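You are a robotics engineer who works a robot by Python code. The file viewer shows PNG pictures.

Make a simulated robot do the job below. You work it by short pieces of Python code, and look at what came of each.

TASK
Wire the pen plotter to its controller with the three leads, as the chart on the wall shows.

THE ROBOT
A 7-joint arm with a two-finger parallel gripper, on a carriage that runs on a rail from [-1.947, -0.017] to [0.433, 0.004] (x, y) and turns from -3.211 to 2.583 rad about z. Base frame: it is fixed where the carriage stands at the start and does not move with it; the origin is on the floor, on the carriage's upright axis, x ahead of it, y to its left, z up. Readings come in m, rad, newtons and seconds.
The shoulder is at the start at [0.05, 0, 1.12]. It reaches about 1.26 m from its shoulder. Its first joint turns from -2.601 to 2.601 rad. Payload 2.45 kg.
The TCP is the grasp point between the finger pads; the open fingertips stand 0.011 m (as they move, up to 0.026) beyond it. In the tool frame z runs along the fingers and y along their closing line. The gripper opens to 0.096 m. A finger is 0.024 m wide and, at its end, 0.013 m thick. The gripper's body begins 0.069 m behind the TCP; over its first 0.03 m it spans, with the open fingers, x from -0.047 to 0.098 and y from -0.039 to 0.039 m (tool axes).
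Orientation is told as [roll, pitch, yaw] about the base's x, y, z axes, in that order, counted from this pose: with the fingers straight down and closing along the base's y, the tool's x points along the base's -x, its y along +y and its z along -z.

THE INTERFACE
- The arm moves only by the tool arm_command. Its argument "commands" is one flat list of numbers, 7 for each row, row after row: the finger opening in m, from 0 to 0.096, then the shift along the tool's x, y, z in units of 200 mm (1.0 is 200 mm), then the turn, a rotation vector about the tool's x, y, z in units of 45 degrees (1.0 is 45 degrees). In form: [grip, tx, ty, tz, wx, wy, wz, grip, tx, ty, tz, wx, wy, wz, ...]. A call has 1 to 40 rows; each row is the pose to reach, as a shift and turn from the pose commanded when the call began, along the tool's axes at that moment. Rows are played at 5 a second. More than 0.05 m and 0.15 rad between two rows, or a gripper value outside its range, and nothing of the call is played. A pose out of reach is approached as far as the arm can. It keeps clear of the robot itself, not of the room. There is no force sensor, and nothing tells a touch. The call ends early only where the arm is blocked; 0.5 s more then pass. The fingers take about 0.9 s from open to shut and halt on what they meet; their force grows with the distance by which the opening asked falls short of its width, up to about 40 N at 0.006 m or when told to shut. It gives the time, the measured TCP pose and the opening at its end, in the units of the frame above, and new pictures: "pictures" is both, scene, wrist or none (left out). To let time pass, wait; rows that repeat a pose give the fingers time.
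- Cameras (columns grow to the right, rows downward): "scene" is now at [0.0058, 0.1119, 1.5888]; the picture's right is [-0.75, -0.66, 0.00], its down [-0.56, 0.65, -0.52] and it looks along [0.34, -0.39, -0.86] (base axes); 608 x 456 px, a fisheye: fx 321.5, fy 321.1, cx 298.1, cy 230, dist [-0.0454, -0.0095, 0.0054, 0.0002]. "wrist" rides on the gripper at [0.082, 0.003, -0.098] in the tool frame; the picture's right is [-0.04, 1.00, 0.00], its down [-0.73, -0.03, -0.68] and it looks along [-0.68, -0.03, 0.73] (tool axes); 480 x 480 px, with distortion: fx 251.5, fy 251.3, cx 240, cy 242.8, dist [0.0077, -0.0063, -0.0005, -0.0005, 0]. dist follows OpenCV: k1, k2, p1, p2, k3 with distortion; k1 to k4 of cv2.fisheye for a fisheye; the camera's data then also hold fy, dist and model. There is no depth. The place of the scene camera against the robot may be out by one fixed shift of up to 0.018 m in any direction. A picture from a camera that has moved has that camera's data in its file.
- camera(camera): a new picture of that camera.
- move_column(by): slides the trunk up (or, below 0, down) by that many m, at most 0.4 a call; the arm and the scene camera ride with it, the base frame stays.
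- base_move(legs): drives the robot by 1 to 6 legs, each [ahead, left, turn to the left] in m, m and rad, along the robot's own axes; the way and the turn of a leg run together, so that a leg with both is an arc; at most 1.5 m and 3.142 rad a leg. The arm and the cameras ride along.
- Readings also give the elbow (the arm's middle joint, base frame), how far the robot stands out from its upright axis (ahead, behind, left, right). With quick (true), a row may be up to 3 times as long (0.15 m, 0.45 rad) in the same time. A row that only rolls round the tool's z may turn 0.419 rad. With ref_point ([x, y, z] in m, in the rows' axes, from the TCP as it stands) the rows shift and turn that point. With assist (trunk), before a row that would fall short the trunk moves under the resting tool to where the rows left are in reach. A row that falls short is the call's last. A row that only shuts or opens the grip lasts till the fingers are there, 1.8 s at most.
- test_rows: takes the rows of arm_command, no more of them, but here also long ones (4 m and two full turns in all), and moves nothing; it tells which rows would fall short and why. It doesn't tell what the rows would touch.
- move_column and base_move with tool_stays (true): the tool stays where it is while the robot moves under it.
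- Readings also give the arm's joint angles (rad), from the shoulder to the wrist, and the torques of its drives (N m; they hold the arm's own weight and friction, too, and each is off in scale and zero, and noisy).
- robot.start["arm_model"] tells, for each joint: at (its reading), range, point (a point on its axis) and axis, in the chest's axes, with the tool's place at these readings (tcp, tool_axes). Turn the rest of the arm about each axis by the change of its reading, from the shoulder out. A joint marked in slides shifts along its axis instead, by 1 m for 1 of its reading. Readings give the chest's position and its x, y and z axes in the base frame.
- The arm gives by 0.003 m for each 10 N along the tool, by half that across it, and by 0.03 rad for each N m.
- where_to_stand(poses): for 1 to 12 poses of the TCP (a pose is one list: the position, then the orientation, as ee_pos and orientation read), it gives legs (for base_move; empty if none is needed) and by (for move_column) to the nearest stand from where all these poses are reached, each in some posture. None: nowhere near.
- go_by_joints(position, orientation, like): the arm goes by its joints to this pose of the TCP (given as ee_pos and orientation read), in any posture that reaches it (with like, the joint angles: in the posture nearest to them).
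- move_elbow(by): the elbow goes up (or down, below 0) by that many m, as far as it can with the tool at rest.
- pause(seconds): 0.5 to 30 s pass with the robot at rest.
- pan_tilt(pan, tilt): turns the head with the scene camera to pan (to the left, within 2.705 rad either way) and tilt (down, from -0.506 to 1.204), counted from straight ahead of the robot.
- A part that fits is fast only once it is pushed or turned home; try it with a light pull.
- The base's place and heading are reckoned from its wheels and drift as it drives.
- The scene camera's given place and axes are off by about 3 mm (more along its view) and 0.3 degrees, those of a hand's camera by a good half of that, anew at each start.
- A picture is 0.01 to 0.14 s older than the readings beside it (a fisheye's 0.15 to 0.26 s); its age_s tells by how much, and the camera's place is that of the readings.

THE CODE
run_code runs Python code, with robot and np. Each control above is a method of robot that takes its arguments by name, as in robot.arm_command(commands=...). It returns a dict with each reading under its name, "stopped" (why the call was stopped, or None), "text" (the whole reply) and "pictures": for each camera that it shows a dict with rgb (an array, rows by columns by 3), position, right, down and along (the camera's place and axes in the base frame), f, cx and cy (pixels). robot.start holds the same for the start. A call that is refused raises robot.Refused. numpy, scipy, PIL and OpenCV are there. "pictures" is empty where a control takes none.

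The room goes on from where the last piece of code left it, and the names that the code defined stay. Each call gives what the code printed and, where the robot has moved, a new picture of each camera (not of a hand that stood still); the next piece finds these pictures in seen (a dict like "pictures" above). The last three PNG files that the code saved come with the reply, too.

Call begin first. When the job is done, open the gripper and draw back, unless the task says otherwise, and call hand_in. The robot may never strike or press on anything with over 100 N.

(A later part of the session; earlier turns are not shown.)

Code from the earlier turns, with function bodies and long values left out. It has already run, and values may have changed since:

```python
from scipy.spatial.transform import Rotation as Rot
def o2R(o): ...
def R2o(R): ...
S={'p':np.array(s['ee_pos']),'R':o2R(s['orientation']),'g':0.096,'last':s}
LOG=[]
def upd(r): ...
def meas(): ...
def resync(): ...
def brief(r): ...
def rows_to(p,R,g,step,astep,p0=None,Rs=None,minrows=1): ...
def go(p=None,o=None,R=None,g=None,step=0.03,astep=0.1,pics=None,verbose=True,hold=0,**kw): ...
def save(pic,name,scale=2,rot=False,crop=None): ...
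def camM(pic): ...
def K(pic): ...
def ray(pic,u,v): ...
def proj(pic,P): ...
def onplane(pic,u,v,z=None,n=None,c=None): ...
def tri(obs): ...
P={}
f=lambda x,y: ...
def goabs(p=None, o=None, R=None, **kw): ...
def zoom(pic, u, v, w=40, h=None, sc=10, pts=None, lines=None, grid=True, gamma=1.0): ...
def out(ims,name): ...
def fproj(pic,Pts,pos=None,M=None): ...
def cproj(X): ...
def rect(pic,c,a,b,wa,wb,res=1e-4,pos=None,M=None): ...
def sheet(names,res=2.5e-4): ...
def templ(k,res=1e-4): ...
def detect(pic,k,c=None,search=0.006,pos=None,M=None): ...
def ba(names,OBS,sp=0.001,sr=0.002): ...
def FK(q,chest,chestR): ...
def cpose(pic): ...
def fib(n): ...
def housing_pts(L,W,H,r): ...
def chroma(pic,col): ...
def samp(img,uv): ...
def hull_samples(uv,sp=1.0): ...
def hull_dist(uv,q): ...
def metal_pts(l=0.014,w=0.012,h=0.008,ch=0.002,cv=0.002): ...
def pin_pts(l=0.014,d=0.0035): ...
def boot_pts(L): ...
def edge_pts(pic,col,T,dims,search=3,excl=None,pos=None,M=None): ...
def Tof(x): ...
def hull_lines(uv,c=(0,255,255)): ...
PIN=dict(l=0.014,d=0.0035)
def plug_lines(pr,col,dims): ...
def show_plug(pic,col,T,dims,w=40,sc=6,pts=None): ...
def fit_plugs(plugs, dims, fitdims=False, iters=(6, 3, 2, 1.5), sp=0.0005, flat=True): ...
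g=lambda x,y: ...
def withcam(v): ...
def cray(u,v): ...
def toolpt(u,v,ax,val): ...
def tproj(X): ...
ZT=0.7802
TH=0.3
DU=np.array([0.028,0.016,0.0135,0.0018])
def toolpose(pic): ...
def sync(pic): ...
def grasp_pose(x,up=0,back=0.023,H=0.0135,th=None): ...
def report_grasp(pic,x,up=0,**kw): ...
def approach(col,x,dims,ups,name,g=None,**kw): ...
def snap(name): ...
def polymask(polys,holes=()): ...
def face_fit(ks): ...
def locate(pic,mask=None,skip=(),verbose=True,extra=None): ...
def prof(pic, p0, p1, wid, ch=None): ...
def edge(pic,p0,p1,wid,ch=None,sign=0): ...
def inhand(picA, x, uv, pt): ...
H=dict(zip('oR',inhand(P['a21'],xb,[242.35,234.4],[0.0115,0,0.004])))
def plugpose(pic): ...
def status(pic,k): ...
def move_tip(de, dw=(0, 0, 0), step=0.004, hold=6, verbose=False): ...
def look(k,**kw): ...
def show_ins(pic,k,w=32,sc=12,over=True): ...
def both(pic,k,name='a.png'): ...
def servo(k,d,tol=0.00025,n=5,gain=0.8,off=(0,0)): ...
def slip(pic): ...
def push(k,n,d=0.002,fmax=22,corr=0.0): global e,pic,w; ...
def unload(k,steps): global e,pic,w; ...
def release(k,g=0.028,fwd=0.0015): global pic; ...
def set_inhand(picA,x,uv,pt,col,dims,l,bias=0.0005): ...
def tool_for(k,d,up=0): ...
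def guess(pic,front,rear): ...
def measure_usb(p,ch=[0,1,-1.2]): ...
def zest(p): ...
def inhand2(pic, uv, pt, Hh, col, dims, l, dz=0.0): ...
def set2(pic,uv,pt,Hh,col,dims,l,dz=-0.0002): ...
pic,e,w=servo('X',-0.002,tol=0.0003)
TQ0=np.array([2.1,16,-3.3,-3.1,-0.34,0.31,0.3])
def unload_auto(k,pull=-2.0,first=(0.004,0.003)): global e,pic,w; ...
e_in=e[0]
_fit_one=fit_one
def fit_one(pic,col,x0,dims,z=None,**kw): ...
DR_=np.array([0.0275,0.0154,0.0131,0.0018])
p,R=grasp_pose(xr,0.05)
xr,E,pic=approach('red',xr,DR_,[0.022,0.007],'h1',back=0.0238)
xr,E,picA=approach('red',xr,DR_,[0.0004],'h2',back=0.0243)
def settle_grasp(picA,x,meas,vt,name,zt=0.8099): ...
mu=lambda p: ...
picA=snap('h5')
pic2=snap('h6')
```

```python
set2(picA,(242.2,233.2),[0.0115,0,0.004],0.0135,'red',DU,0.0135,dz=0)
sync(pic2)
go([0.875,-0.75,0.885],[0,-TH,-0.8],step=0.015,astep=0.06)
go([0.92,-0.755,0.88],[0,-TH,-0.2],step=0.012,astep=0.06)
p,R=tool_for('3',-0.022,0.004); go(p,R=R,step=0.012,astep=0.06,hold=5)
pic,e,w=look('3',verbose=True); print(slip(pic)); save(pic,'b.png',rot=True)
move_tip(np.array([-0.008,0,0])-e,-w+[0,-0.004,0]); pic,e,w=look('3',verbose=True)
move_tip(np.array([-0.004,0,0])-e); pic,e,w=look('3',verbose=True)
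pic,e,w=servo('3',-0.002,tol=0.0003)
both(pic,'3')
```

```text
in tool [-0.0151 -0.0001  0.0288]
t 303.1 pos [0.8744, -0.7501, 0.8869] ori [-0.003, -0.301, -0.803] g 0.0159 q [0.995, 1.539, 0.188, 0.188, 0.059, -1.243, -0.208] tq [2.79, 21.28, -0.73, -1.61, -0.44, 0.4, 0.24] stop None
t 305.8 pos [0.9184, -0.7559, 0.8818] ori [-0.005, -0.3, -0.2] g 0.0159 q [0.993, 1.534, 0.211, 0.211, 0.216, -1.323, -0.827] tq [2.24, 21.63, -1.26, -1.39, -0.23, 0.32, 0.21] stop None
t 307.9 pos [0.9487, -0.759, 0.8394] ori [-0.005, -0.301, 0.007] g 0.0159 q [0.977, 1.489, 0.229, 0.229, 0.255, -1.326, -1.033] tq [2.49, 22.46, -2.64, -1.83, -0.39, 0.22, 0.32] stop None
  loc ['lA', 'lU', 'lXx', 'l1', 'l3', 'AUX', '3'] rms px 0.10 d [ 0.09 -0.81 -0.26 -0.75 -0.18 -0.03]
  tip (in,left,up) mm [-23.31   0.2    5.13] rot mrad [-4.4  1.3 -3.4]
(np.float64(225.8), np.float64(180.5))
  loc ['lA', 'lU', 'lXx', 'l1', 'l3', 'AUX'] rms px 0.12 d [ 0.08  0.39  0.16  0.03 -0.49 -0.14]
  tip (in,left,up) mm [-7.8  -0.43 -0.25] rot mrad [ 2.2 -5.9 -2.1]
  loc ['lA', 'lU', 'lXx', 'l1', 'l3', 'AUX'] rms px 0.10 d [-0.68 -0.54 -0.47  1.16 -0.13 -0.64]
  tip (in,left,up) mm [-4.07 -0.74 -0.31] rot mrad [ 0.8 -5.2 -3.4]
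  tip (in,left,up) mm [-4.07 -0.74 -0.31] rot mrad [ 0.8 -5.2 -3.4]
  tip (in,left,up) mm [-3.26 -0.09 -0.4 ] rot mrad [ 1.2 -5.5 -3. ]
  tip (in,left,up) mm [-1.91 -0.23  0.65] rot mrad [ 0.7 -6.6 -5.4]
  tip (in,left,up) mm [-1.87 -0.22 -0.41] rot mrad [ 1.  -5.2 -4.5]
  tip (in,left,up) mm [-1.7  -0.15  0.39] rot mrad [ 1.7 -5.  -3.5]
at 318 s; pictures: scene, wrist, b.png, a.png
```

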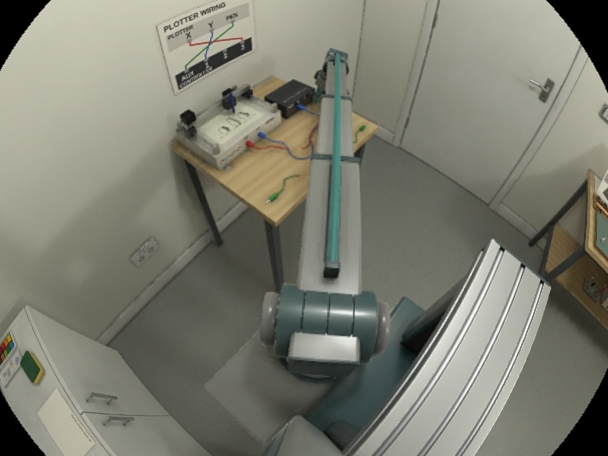

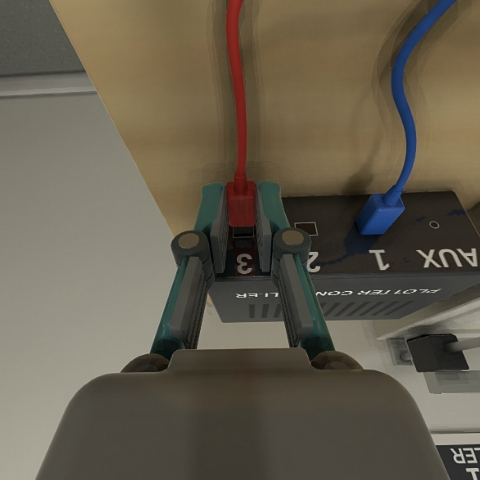

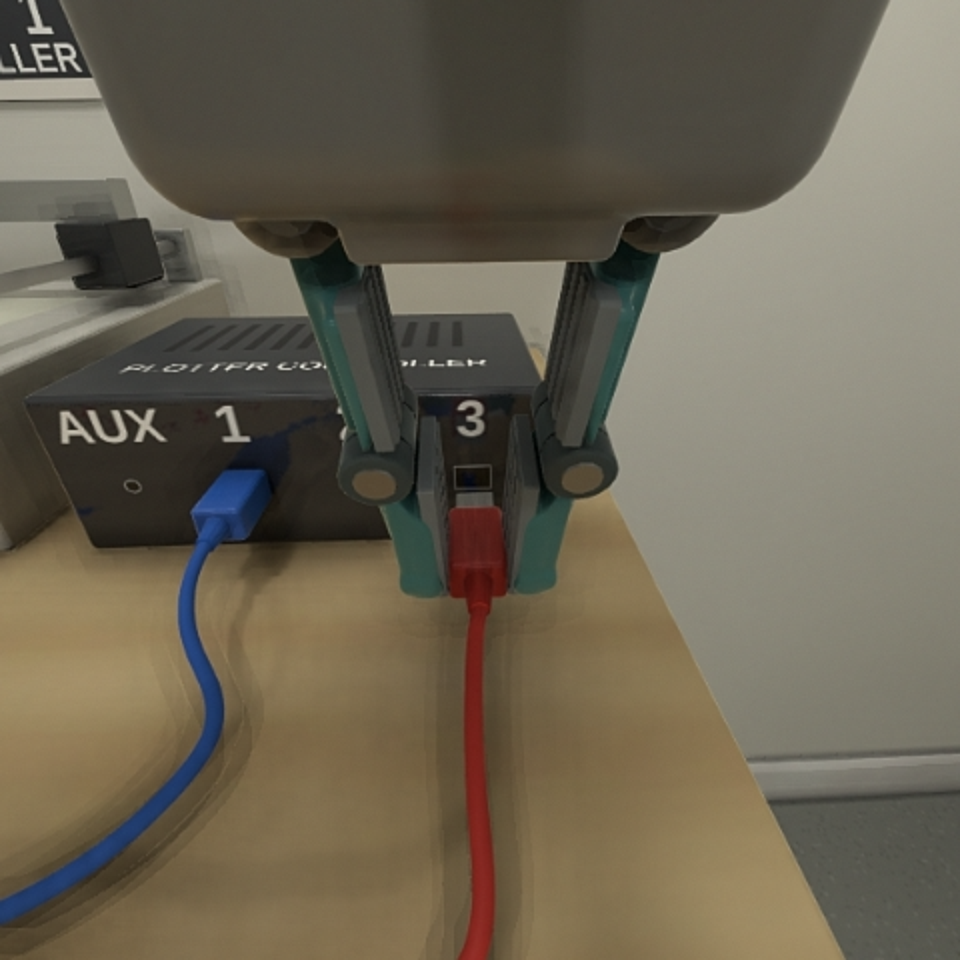

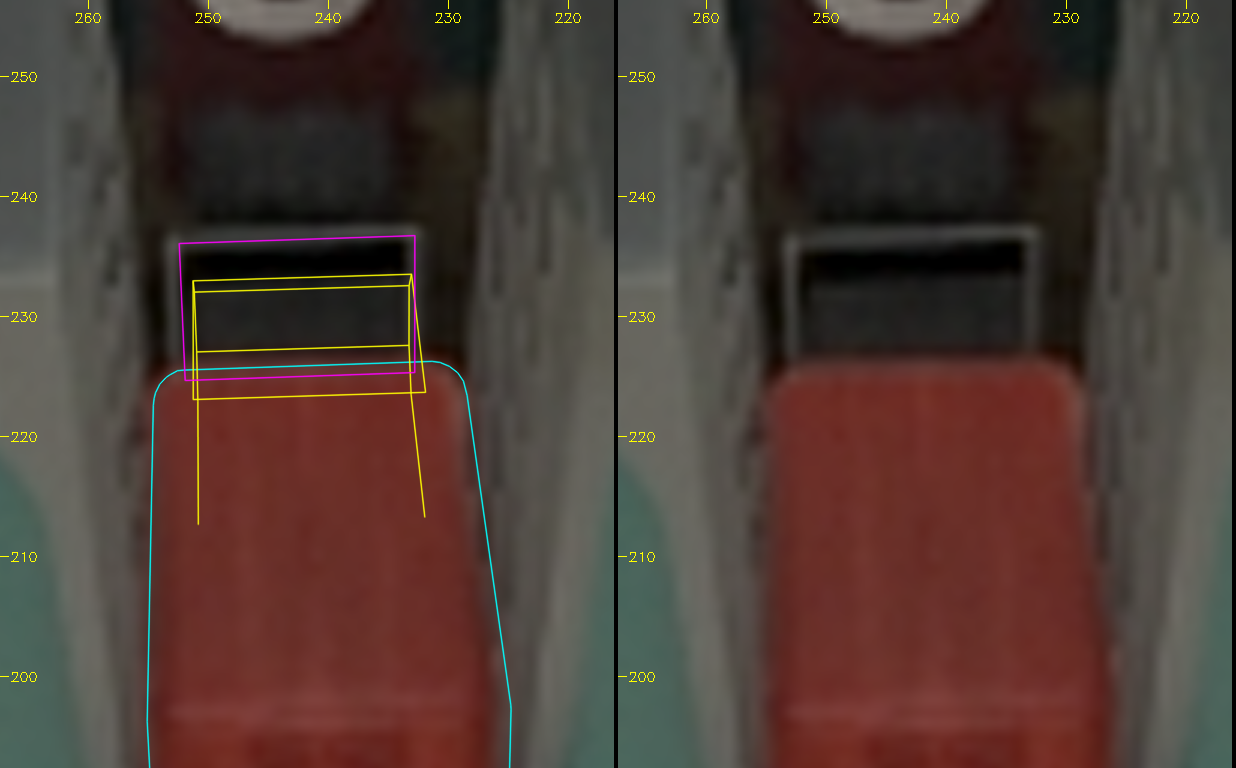

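```python
print(S['last']['joint torques'])
TQ0=np.array([2.1,22,-2.6,-2.4,-0.32,0.25,0.3])
push('3',4,fmax=6)
if e[0]>0.003: push('3',11,fmax=16.5)
both(pic,'3')
```

```text
[1.8, 22.63, -2.71, -2.4, -0.44, 0.24, 0.36]
  tip (in,left,up) mm [-1.7  -0.15  0.39] rot mrad [ 1.7 -5.  -3.5]
  tip (in,left,up) mm [-0.31 -0.28  0.36] rot mrad [ 1.4 -4.9 -3.7]
   adv 1.39  F~0.5 (np.float64(226.0), np.float64(180.6)) [ 2.19 22.97 -2.4  -2.26 -0.23  0.33  0.26] 0.0159
  tip (in,left,up) mm [2.56 0.02 0.21] rot mrad [ 1.2 -3.8 -3.7]
   adv 2.88  F~1.1 (np.float64(225.9), np.float64(180.5)) [ 0.83 23.89 -2.34 -2.39 -0.1   0.4   0.22] 0.0159
  tip (in,left,up) mm [3.6  0.19 0.23] rot mrad [-1.1 -3.2 -6.6]
   adv 1.03  F~2.5 (np.float64(225.9), np.float64(180.5)) [-0.56 22.35 -1.68 -2.62  0.26  0.29  0.25] 0.0159
  tip (in,left,up) mm [4.5  0.17 0.16] rot mrad [ 0.8 -1.1 -4.7]
   adv 0.90  F~3.6 (np.float64(225.9), np.float64(180.5)) [-0.93 23.51 -1.19 -1.23  0.4   0.69  0.3 ] 0.0159
  tip (in,left,up) mm [4.5  0.17 0.16] rot mrad [ 0.8 -1.1 -4.7]
  tip (in,left,up) mm [7.03 0.11 0.12] rot mrad [ 2.5 -0.6 -3. ]
   adv 2.52  F~4.6 (np.float64(225.8), np.float64(180.5)) [-0.37 23.37 -0.04 -0.41  0.32  1.11  0.3 ] 0.0159
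  tip (in,left,up) mm [7.38 0.05 0.27] rot mrad [-0.2 -2.  -7.4]
   adv 0.35  F~5.0 (np.float64(225.8), np.float64(180.6)) [-1.6  22.92  0.08  0.51  0.56  1.02  0.33] 0.0159
  tip (in,left,up) mm [8.28 0.15 0.09] rot mrad [ 0.2  0.5 -5.5]
   adv 0.90  F~6.1 (np.float64(226.0), np.float64(180.6)) [-3.5  22.49  0.52 -0.04  0.9   1.01  0.24] 0.0159
  tip (in,left,up) mm [9.05 0.13 0.14] rot mrad [ 1.2  5.8 -6.4]
   adv 0.77  F~9.5 (np.float64(226.0), np.float64(180.7)) [-4.47 24.56  2.12  0.8   1.44  1.63  0.26] 0.0159
  tip (in,left,up) mm [12.05  0.14  0.1 ] rot mrad [ 0.4  3.7 -7.1]
   adv 3.00  F~7.6 (np.float64(225.8), np.float64(180.7)) [-2.69 25.11  0.75  0.96  1.09  1.34  0.18] 0.0159
  tip (in,left,up) mm [13.39  0.11  0.06] rot mrad [ 0.4  1.9 -5.9]
   adv 1.34  F~7.6 (np.float64(225.9), np.float64(180.7)) [-3.93 23.87  1.26  1.12  1.1   1.35  0.34] 0.0159
  tip (in,left,up) mm [13.34  0.07  0.08] rot mrad [ 1.8  8.9 -4.7]
   adv -0.05  F~11.7 (np.float64(225.9), np.float64(180.7)) [-5.22 25.16  3.52  3.16  1.56  2.26  0.24] 0.0159
  tip (in,left,up) mm [13.48  0.09  0.  ] rot mrad [ 2.1 10.3 -4.7]
   adv 0.14  F~15.5 (np.float64(225.8), np.float64(180.7)) [-8.23 24.4   5.72  4.86  2.42  2.66  0.32] 0.0159
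  tip (in,left,up) mm [13.52  0.09  0.03] rot mrad [ 2.5 14.3 -3.8]
   adv 0.04  F~18.4 (np.float64(225.8), np.float64(180.6)) [-9.75 25.74  6.49  6.24  2.83  3.22  0.22] 0.0159
at 341 s; pictures: scene, wrist, a.png
```

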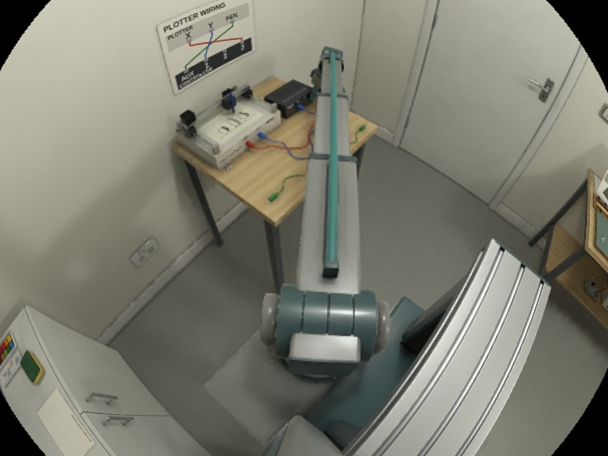

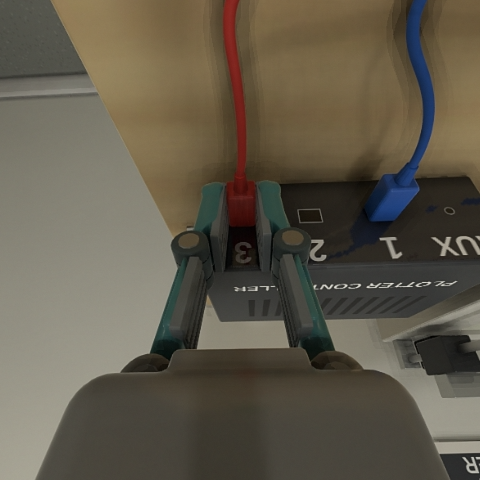

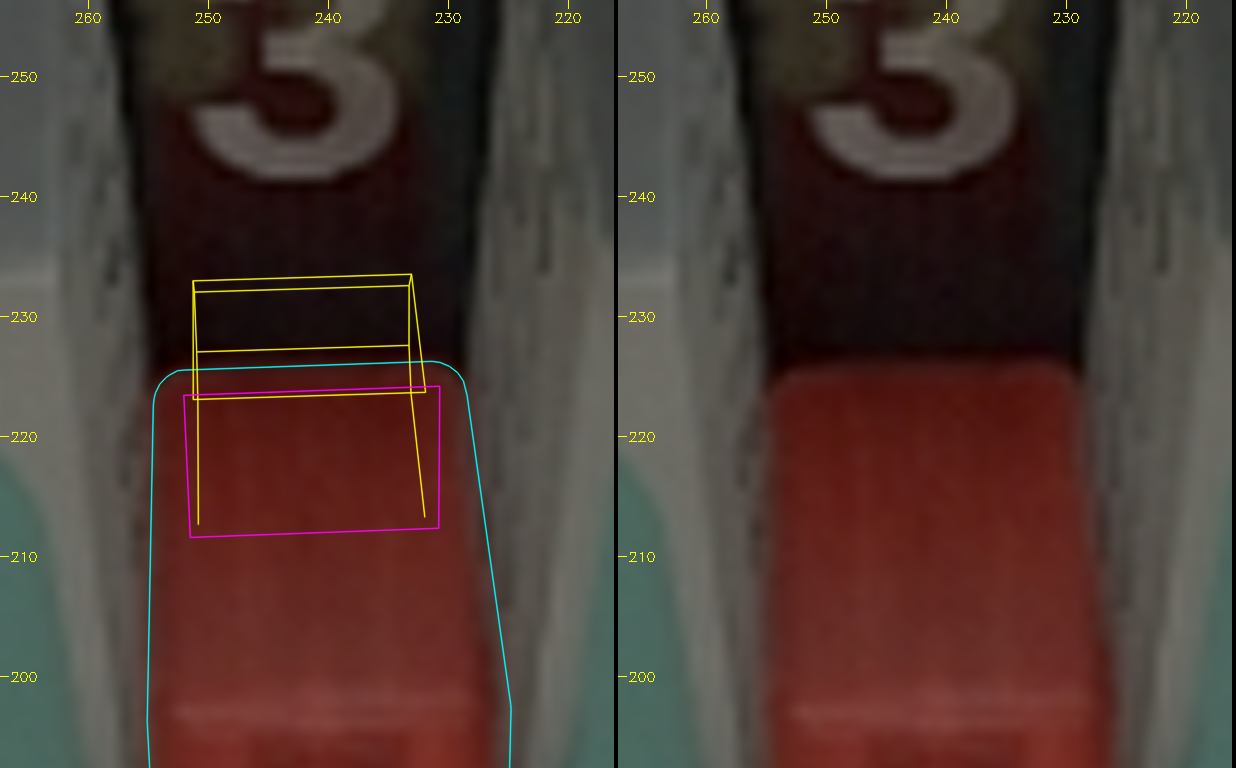

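```python
e_in=e[0]; unload_auto('3')
if e[0]>e_in-0.0004:
    release('3'); LOG.append(('3',dict(H)))
    go(g=0.096,hold=3); pic=snap('after4'); save(pic,'a.png',rot=True)
    go([0.84,-0.53,1.10],[0,0.1,0],hold=3); pic=snap('ov4'); save(pic,'b.png',rot=True)
```

```text
tip (in,left,up) mm [13.59  0.11 -0.02] rot mrad [ 3.3  8.8 -2.5]
   Fsigned 12.1 (np.float64(225.8), np.float64(180.7)) [-4.77 25.2   4.01  3.02  1.64  2.38  0.23]
  tip (in,left,up) mm [13.6   0.12 -0.06] rot mrad [ 1.6  4.9 -4.2]
   Fsigned 8.0 (np.float64(226.0), np.float64(180.7)) [-3.68 24.4   0.92  0.67  1.19  1.38  0.32]
  tip (in,left,up) mm [13.58  0.13 -0.05] rot mrad [ 2.   3.3 -3.3]
   Fsigned 6.6 (np.float64(225.8), np.float64(180.7)) [-1.81 24.05  0.63  0.7   0.79  1.38  0.26]
  tip (in,left,up) mm [13.32  0.04  0.19] rot mrad [-0.3  0.8 -5.9]
   Fsigned 4.4 (np.float64(225.9), np.float64(180.7)) [-1.38 23.86 -0.57  0.11  0.51  0.85  0.25]
  tip (in,left,up) mm [13.51  0.1   0.07] rot mrad [ 1.  -5.1 -4.5]
   Fsigned 1.9 (np.float64(225.9), np.float64(180.7)) [-0.01 23.55 -2.85 -2.26  0.08  0.44  0.27]
  tip (in,left,up) mm [13.49  0.1   0.13] rot mrad [-0.3 -8.2 -5. ]
   Fsigned -1.5 (np.float64(225.8), np.float64(180.8)) [ 1.8  22.14 -4.3  -4.22 -0.32 -0.35  0.25]
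  tip (in,left,up) mm [13.48  0.09  0.12] rot mrad [-0.5 -8.6 -5.1]
   Fsigned -2.0 (np.float64(225.8), np.float64(180.7)) [ 2.2  21.77 -5.25 -4.56 -0.39 -0.46  0.18]
t 357.0 pos [0.9845, -0.7597, 0.8329] ori [0.0, -0.308, 0.008] g 0.0282 q [0.946, 1.485, 0.239, 0.239, 0.26, -1.314, -1.004] tq [1.7, 22.89, -3.29, -3.0, -0.34, 0.31, 0.29] stop None
t 358.7 pos [0.9764, -0.7591, 0.864] ori [0.0, -0.308, 0.008] g 0.0282 q [0.955, 1.517, 0.236, 0.236, 0.258, -1.347, -1.005] tq [2.49, 23.51, -1.31, -2.64, -0.2, 0.24, 0.26] stop None
t 359.7 pos [0.9547, -0.7591, 0.8844] ori [0.0, -0.308, 0.008] g 0.0282 q [0.974, 1.539, 0.229, 0.229, 0.26, -1.374, -1.018] tq [1.76, 22.38, -0.45, -1.32, -0.36, 0.26, 0.18] stop None
t 361.5 pos [0.9547, -0.7592, 0.8845] ori [0.0, -0.308, 0.008] g 0.0962 q [0.974, 1.539, 0.229, 0.229, 0.26, -1.374, -1.018] tq [1.84, 22.28, -1.0, -1.41, -0.29, 0.24, 0.24] stop None
t 364.6 pos [0.8406, -0.5287, 1.0998] ori [-0.004, 0.104, 0.006] g 0.0962 q [0.824, 1.836, 0.143, 0.143, -0.084, -1.902, -0.86] tq [2.15, 17.37, 9.04, 4.98, -0.71, -0.21, 0.25] stop None
at 365 s; pictures: scene, wrist, a.png, b.png
```

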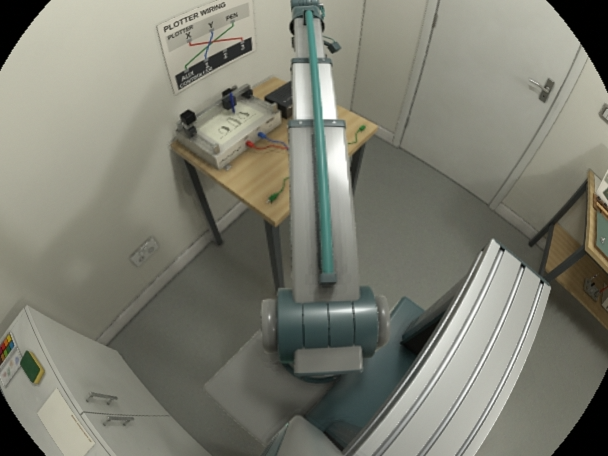

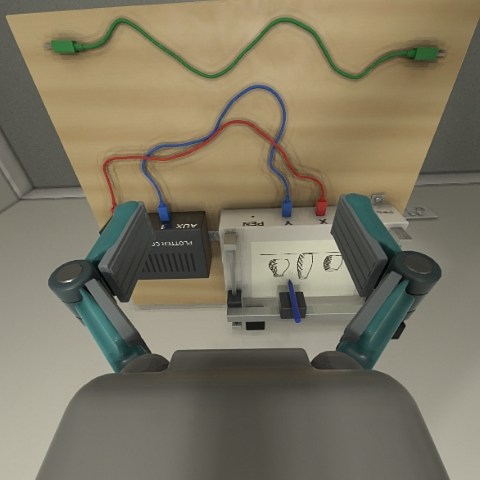

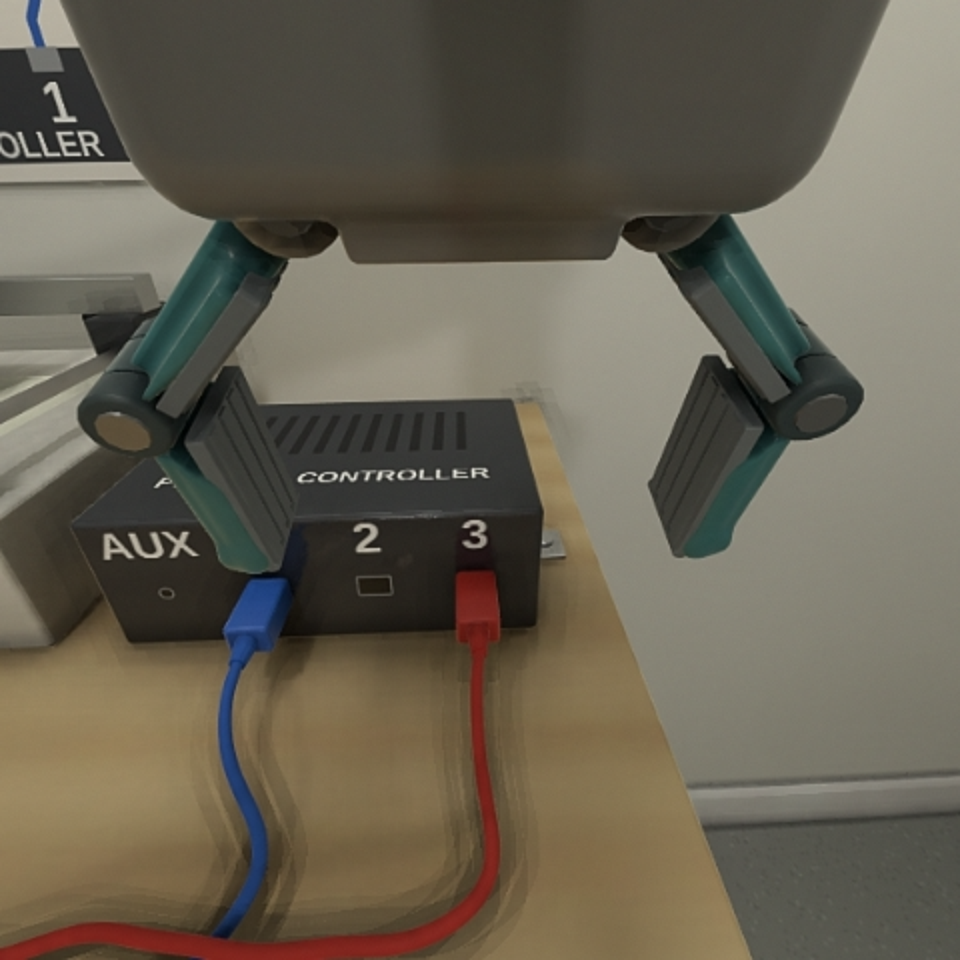

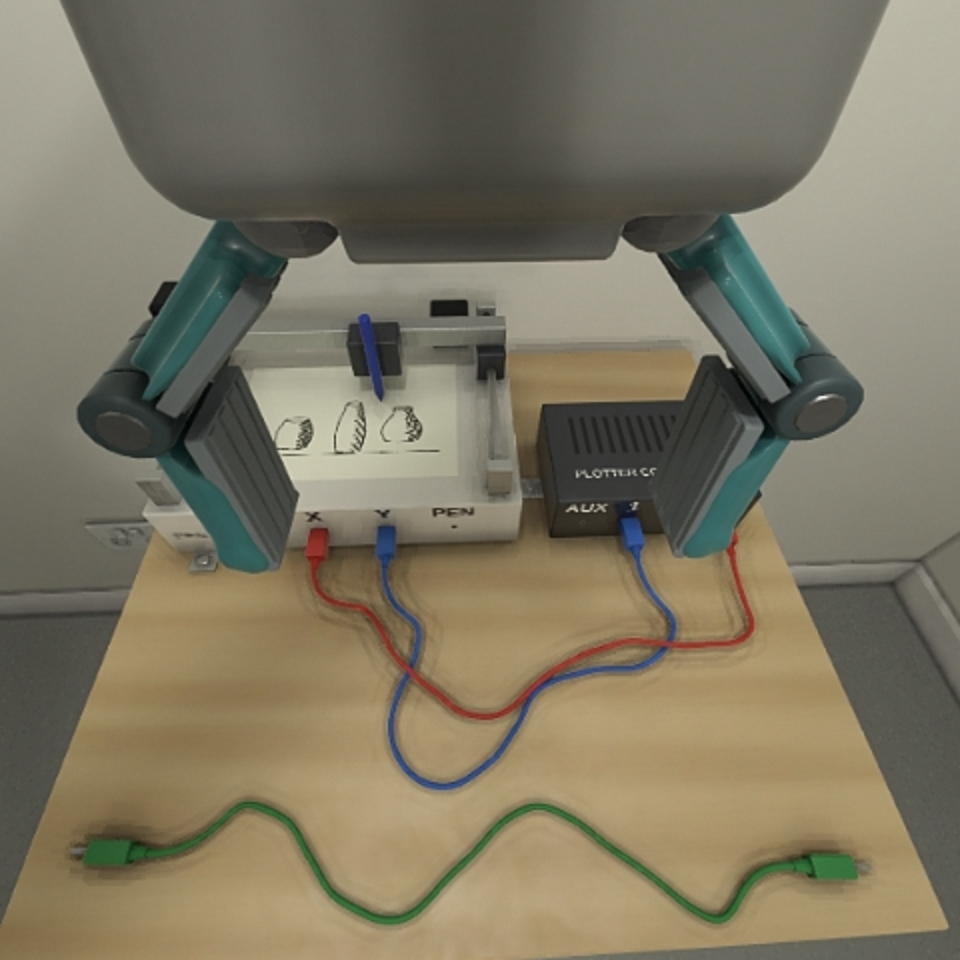

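```python
xg=guess(P['ov4'],(86,853),(131,852)); print(xg,guess(P['ov4'],(855,867),(812,866)))
sync(pic); go([0.82,-0.36,0.95],[0,-0.2,0.3])
views=[([0.84,-0.275,0.84],[0,-0.3,0.0]),([0.83,-0.26,0.84],[0,-0.2,0.7]),([0.782,-0.24,0.85],[0,0.0,np.pi/2]),([0.782,-0.28,0.85],[0,-0.3,np.pi/2])]
for i,(p,o) in enumerate(views):
    go(p,o,hold=4); snap('m%d'%i)
ims=[P['m%d'%i]['rgb'][::-1,::-1] for i in range(4)]
out(np.vstack([np.hstack(ims[i*2:i*2+2]) for i in range(2)]),'a.png')
```

```text
[ 0.7786 -0.2702  0.787   1.5607  0.      0.    ] [ 0.7545 -0.7754  0.787  -1.6274  0.      0.    ]
t 366.8 pos [0.8197, -0.3573, 0.9531] ori [0.003, -0.199, 0.292] g 0.0962 q [0.745, 1.655, 0.045, 0.045, 0.175, -1.557, -1.04] tq [2.48, 12.83, 2.64, 1.28, -0.37, 0.17, 0.23] stop None
t 368.8 pos [0.8386, -0.2748, 0.8433] ori [0.01, -0.299, -0.009] g 0.0962 q [0.607, 1.428, 0.016, 0.016, 0.19, -1.192, -0.656] tq [2.0, 12.55, -4.24, -3.73, -0.45, 0.26, 0.21] stop None
t 371.3 pos [0.8301, -0.2596, 0.8437] ori [0.003, -0.204, 0.699] g 0.0962 q [0.6, 1.445, 0.028, 0.028, 0.201, -1.398, -1.335] tq [2.51, 12.13, -3.41, -3.61, -0.34, 0.04, 0.21] stop None
t 374.0 pos [0.7821, -0.2393, 0.852] ori [-0.002, -0.004, 1.567] g 0.0962 q [0.534, 1.463, 0.007, 0.007, 0.007, -1.463, -2.105] tq [2.0, 10.96, -3.24, -3.67, -0.56, 0.08, 0.32] stop None
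t 375.5 pos [0.781, -0.2796, 0.8517] ori [-0.004, -0.308, 1.565] g 0.0962 q [0.707, 1.456, 0.037, 0.037, 0.236, -1.655, -2.279] tq [1.55, 13.17, -3.66, -3.31, -0.37, -0.17, 0.22] stop None
at 376 s; pictures: scene, wrist, a.png
```

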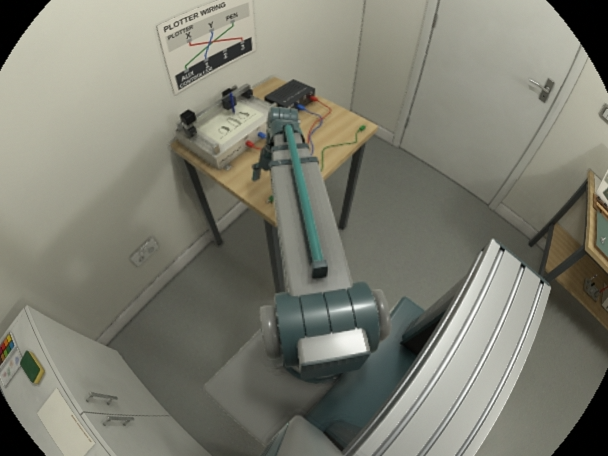

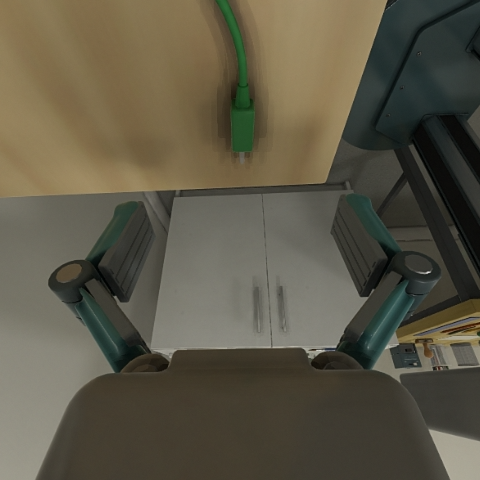

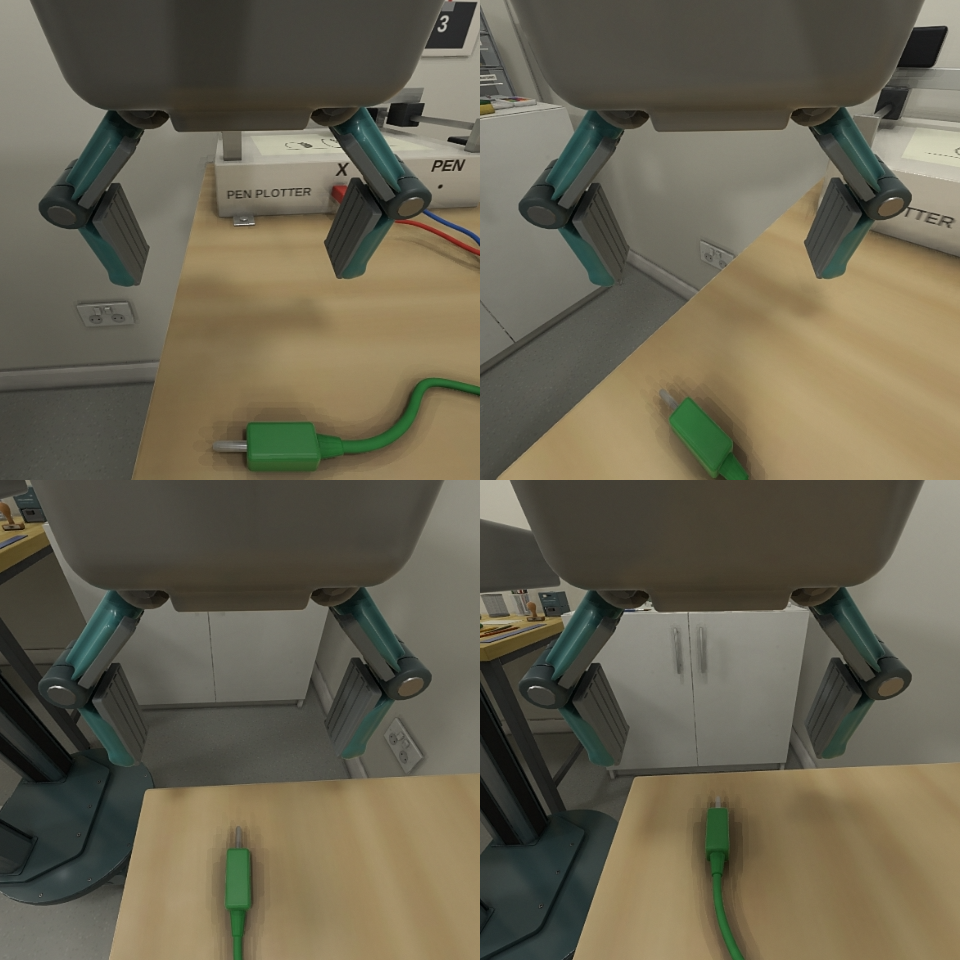

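```python
gl=dict(col='green',x=np.array([0.7795,-0.2725,0.787,1.57,0,0]),views=['m0','m1','m2','m3','l4','l1'])
DG,C,r=fit_plugs([gl],np.array([0.028,0.014,0.0135,0.0018]),True)
print(DG,gl['x'],r.std())
for v in C: print(v,C[v][0]-P[v]['pos'])
out(np.vstack([np.hstack([show_plug(withcam(v),'green',Tof(gl['x']),DG,56,6,gl['E'][v]) for v in ['m0','m1']]),np.hstack([show_plug(withcam(v),'green',Tof(gl['x']),DG,42,8,gl['E'][v]) for v in ['m2','m3']])]),'a.png')
out([zoom(P['m0'],248,32,26,20,16),zoom(P['m3'],242,158,14,20,16)],'b.png')
```

```text
[0.0281 0.0131 0.0136 0.0023] [ 0.7797 -0.2752  0.7862  1.5162 -0.006   0.0027] 0.5324748153283153
l1 [ 0.0001 -0.0003  0.0002]
l4 [ 0.0003  0.0008 -0.0005]
m0 [ 0.0001 -0.0005 -0.0008]
m1 [ 0.0007 -0.0003  0.0001]
m2 [-0.0008  0.0013  0.0012]
m3 [-0.0007  0.      0.    ]
at 376 s; pictures: a.png, b.png
```

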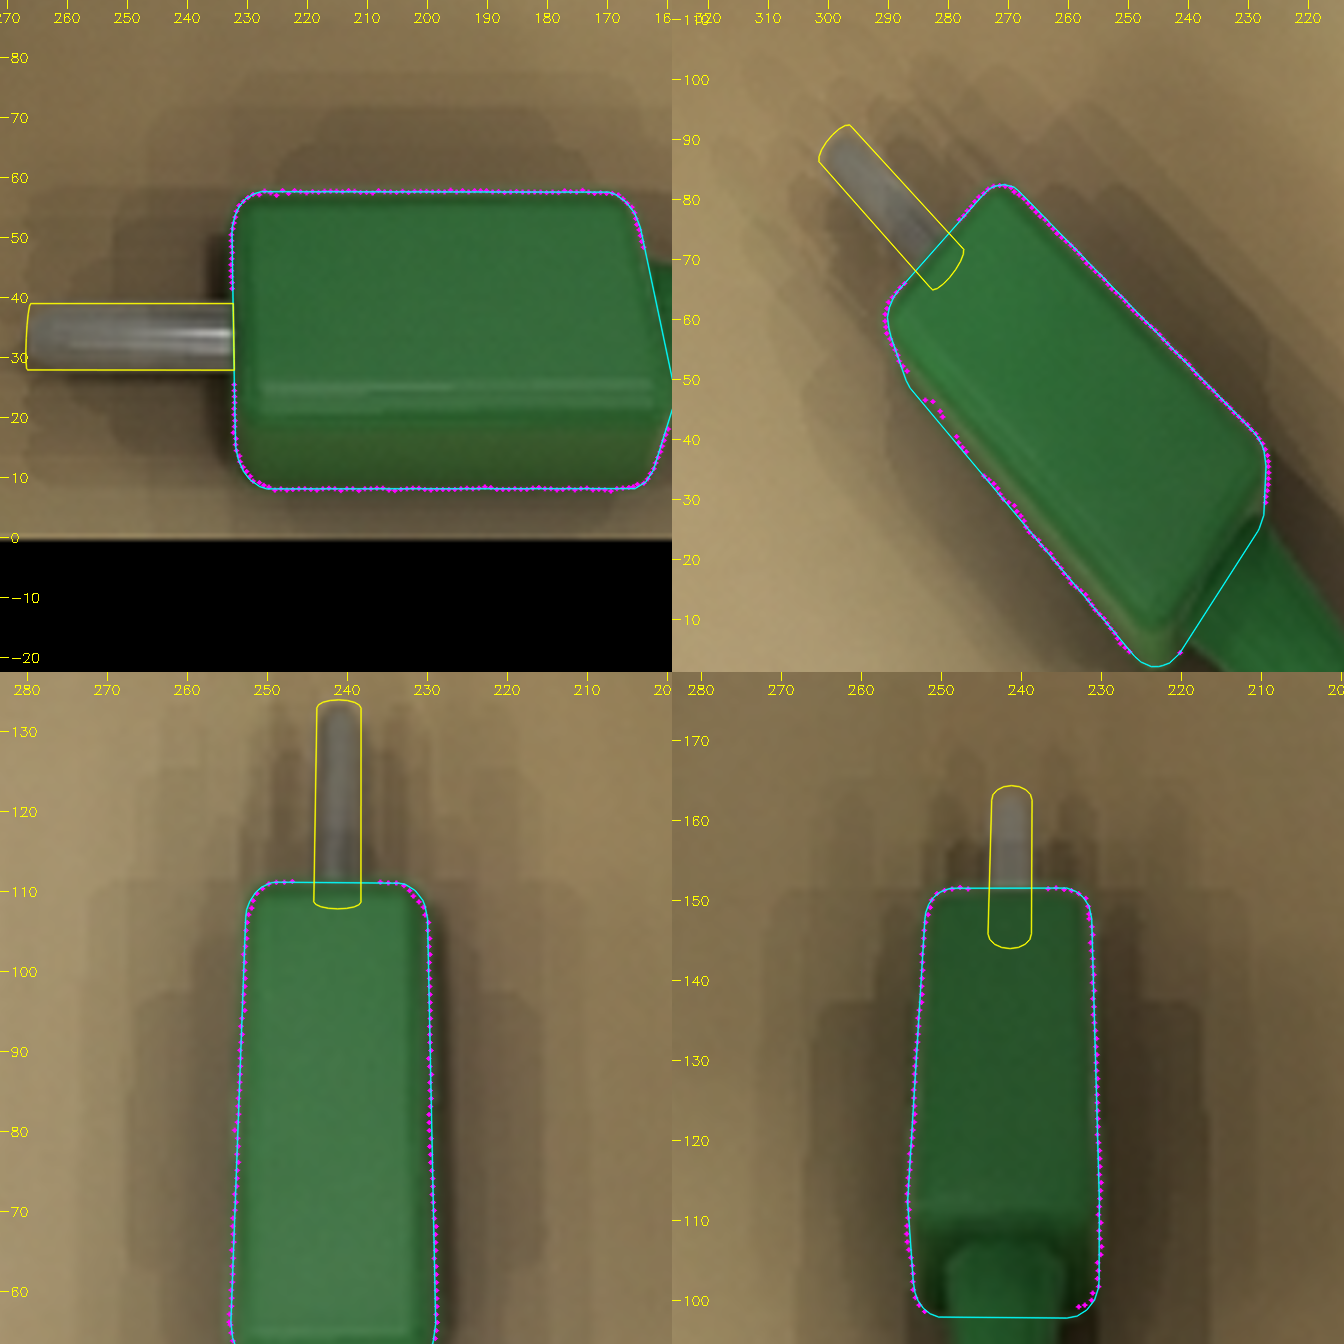

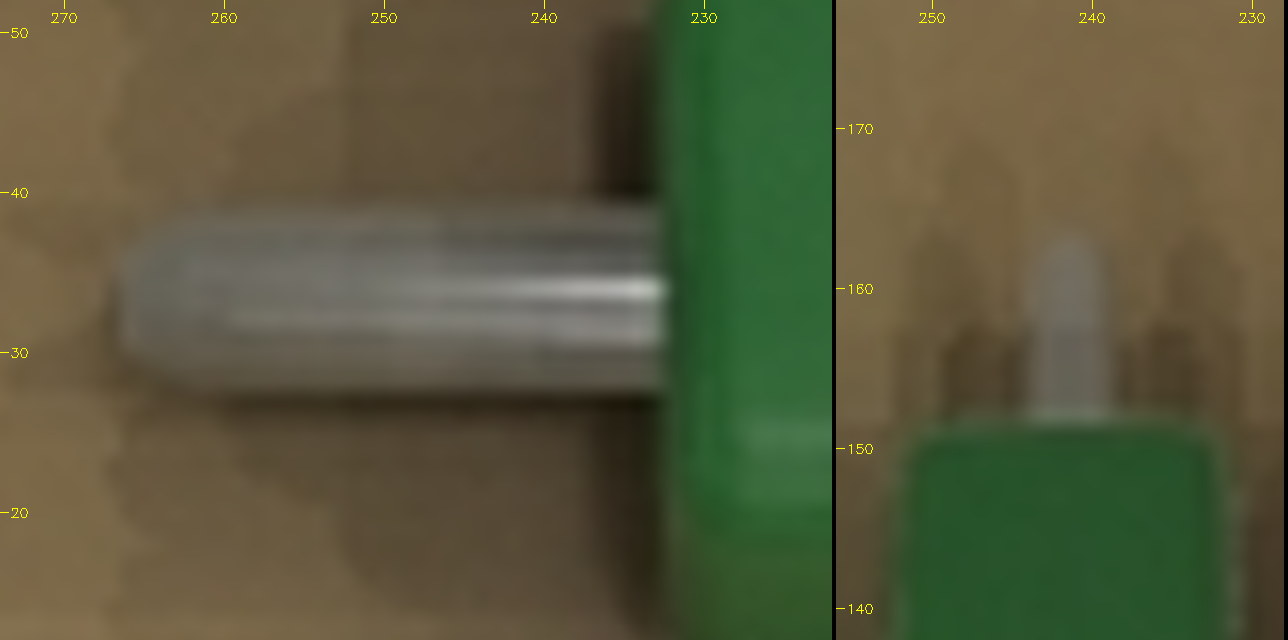

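```python
DG=np.array([0.028,0.0131,0.0134,0.0021]); xg=gl['x'].copy(); xg[4:]=0
def pin_pts(l=0.014,d=0.0036):
    t=np.linspace(0,2*np.pi,16,endpoint=False)
    return np.array([[a,rr*np.cos(x),rr*np.sin(x)] for a,rr in((0,d/2),(l-0.002,d/2),(l,0.001)) for x in t])
PIN.update(l=0.014,d=0.0036); H['col']='green'
sync(P['m3']); p,R=grasp_pose(xg,0.03); go(p,R=R,g=0.028,hold=5); pic=snap('n0')
xg,E=fit_one(pic,'green',xg,DG,ZT+0.0067); report_grasp(pic,xg,0.03)
xg,E,picA=approach('green',xg,DG,[0.012,0.005,0.0003],'n1',back=0.0238)
def measure_jack(p):
    fr=edge(p,(242.5,220),(242.5,231),4,[-1,1,0],-1)[0][1]; fr2=np.mean([edge(p,(u,220),(u,231),1,[-1,1,0],-1)[0][1] for u in(247.5,237)])
    L=edge(p,(242.3,fr+4),(249,fr+4),1.5,[1,0,-1],1); R_=edge(p,(242.3,fr+4),(236,fr+4),1.5,[1,0,-1],1); u=(L[0][0]+R_[0][0])/2
    t=edge(p,(u,fr+4),(u,fr+14),0.5,[1,0,-1],1)
    print('front',round(fr,2),round(fr2,2),'pin L,R',L[0][0].round(2),R_[0][0].round(2),'tip',t[0][1].round(2),t[1]); return u,t[0][1]
measure_jack(picA); print(zest(picA))
out(show_plug(picA,'green',Tof(xg),DG,45,10,E),'a.png')
```

```text
t 376.8 pos [0.7779, -0.2962, 0.8401] ori [0.001, -0.299, 1.521] g 0.0274 q [0.733, 1.436, 0.042, 0.042, 0.23, -1.628, -2.271] tq [2.47, 13.56, -4.36, -4.06, -0.42, -0.27, 0.29] stop None
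plug [ 0.7799 -0.2768  0.7869  1.5153  0.      0.    ] err(a,b,c) mm [-2.6406 -0.6443  0.2065] rot [ 0.0001 -0.0034 -0.0078]
t 378.3 pos [0.7808, -0.3012, 0.8222] ori [-0.001, -0.3, 1.512] g 0.0274 q [0.74, 1.405, 0.045, 0.045, 0.23, -1.597, -2.274] tq [2.2, 12.52, -4.71, -4.62, -0.36, -0.3, 0.24] stop None
plug [ 0.7802 -0.2747  0.7869  1.5158 -0.      0.    ] err(a,b,c) mm [ 2.7264  1.7997 -0.204 ] rot [-0.001  -0.0004  0.002 ]
t 379.4 pos [0.7763, -0.2984, 0.8165] ori [-0.001, -0.3, 1.512] g 0.0274 q [0.738, 1.393, 0.044, 0.044, 0.23, -1.585, -2.278] tq [2.03, 13.25, -6.04, -4.59, -0.48, -0.17, 0.26] stop None
plug [ 0.7793 -0.2754  0.7869  1.5286 -0.      0.    ] err(a,b,c) mm [ 0.2529 -1.1939 -1.5353] rot [-0.0013 -0.0006  0.0148]
t 380.5 pos [0.7777, -0.2979, 0.8109] ori [-0.001, -0.302, 1.534] g 0.0274 q [0.737, 1.382, 0.045, 0.045, 0.227, -1.58, -2.297] tq [2.3, 12.64, -5.72, -4.19, -0.48, -0.15, 0.22] stop None
plug [ 0.7804 -0.274   0.7869  1.5186  0.      0.    ] err(a,b,c) mm [ 0.2302 -0.9466 -0.0171] rot [ 0.0009 -0.0011 -0.0143]
front 226.2 226.05 pin L,R 242.9 237.8 tip 231.6 1.2414485
0.8104432538915943
at 381 s; pictures: scene, wrist, a.png
```

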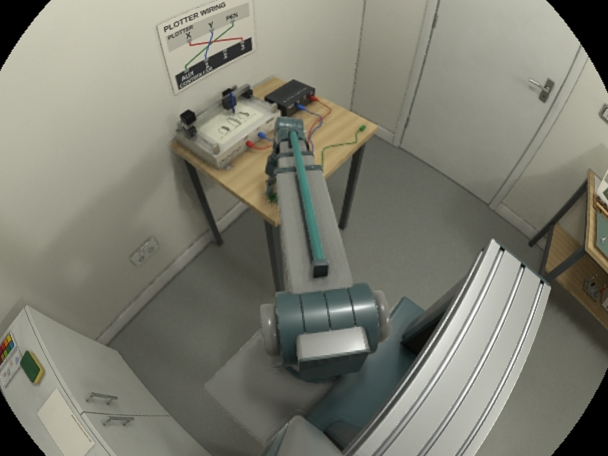

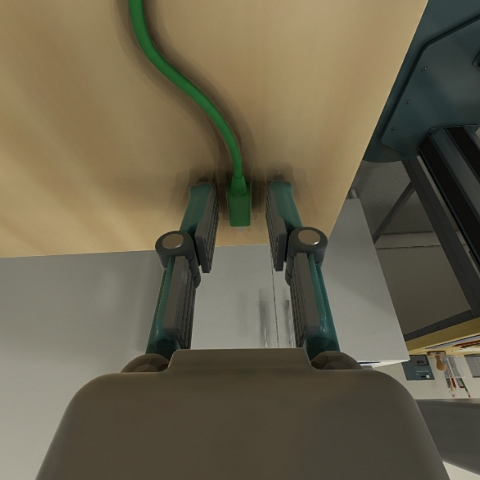

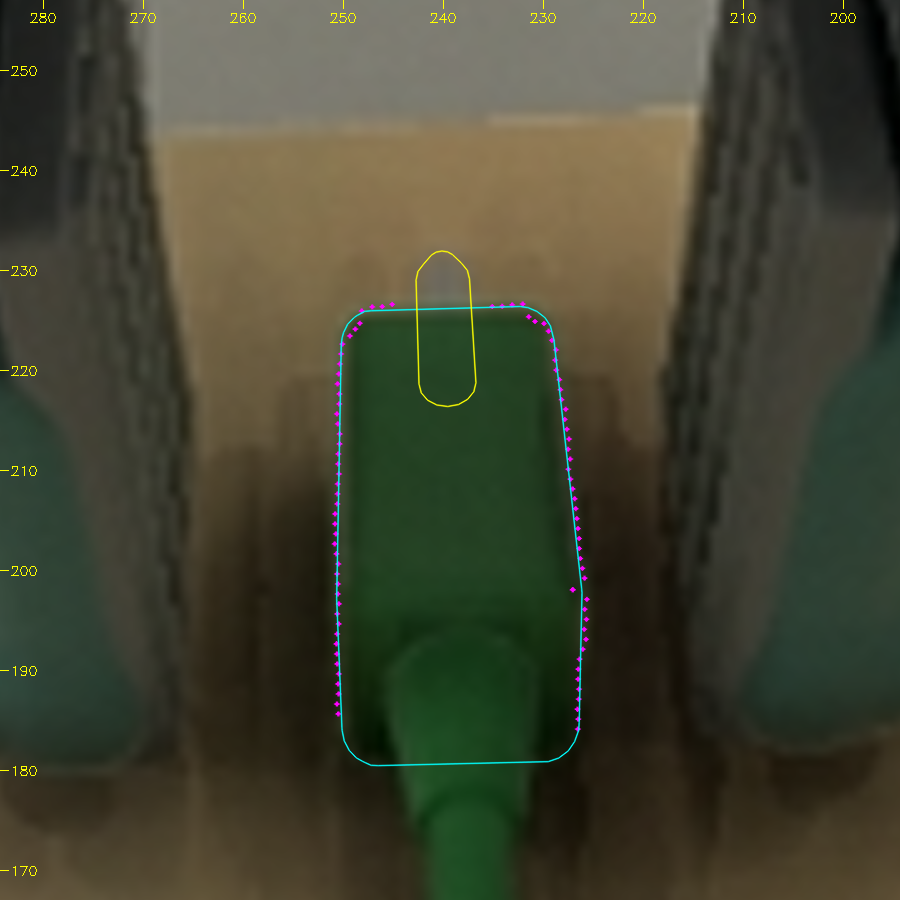

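```python
def slip(pic):
    ch={'blue':[-1,0,1],'red':[1,-1,0],'green':[-1,1,0]}[H['col']]; u=249 if H['col']=='green' else 251
    return float(edge(pic,(242.5,220),(242.5,233),5,ch,-1)[0][1].round(2)),float(edge(pic,(u,188),(u,174),1,None,1)[0][1].round(2))
sync(picA); Rp=Rot.from_euler('z',xg[3]).as_matrix()
go(S['p']+Rp@[0,-0.001,-0.0005],R=Rot.from_euler('z',-0.01).as_matrix()@S['R'],hold=4); p1=snap('n2'); measure_jack(p1); print(zest(p1))
go(g=0.017,hold=3); p2=snap('n3'); measure_jack(p2); print(zest(p2))
go(g=0.0,hold=5); picA=snap('n4'); uv=measure_jack(picA); print(zest(picA),slip(picA))
go(S['p']+[0,0,0.04],step=0.01,hold=3); pic2=snap('n5'); print(slip(pic2))
out([zoom(picA,242,210,35,40,9),zoom(pic2,242,210,35,40,9)],'a.png')
```

```text
t 381.6 pos [0.7805, -0.2976, 0.8105] ori [0.0, -0.301, 1.524] g 0.0274 q [0.735, 1.382, 0.045, 0.045, 0.229, -1.576, -2.285] tq [2.91, 12.63, -6.17, -5.16, -0.33, -0.25, 0.31] stop None
front 225.5 225.55 pin L,R 246.0 241.4 tip 231.0 1.2525856
0.8103018694997469
t 383.0 pos [0.7804, -0.2976, 0.8105] ori [-0.002, -0.3, 1.516] g 0.0165 q [0.735, 1.382, 0.045, 0.045, 0.23, -1.574, -2.278] tq [1.95, 12.94, -5.56, -5.03, -0.36, -0.21, 0.39] stop None
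front 225.5 225.45 pin L,R 246.2 241.5 tip 230.8 1.1842237
0.8098857772325179
t 384.8 pos [0.7804, -0.2976, 0.8106] ori [-0.002, -0.3, 1.516] g 0.0133 q [0.735, 1.382, 0.045, 0.045, 0.23, -1.574, -2.278] tq [2.06, 12.95, -5.13, -4.99, -0.3, -0.21, 0.25] stop None
front 225.3 225.4 pin L,R 244.7 240.2 tip 230.9 1.1237421
0.8099526836262547 (225.3, 179.7)
t 386.3 pos [0.7791, -0.2998, 0.8498] ori [-0.002, -0.3, 1.516] g 0.0133 q [0.737, 1.456, 0.042, 0.042, 0.23, -1.648, -2.262] tq [1.8, 12.69, -3.82, -3.48, -0.28, -0.19, 0.35] stop None
(225.3, 179.5)
at 386 s; pictures: scene, wrist, a.png
```

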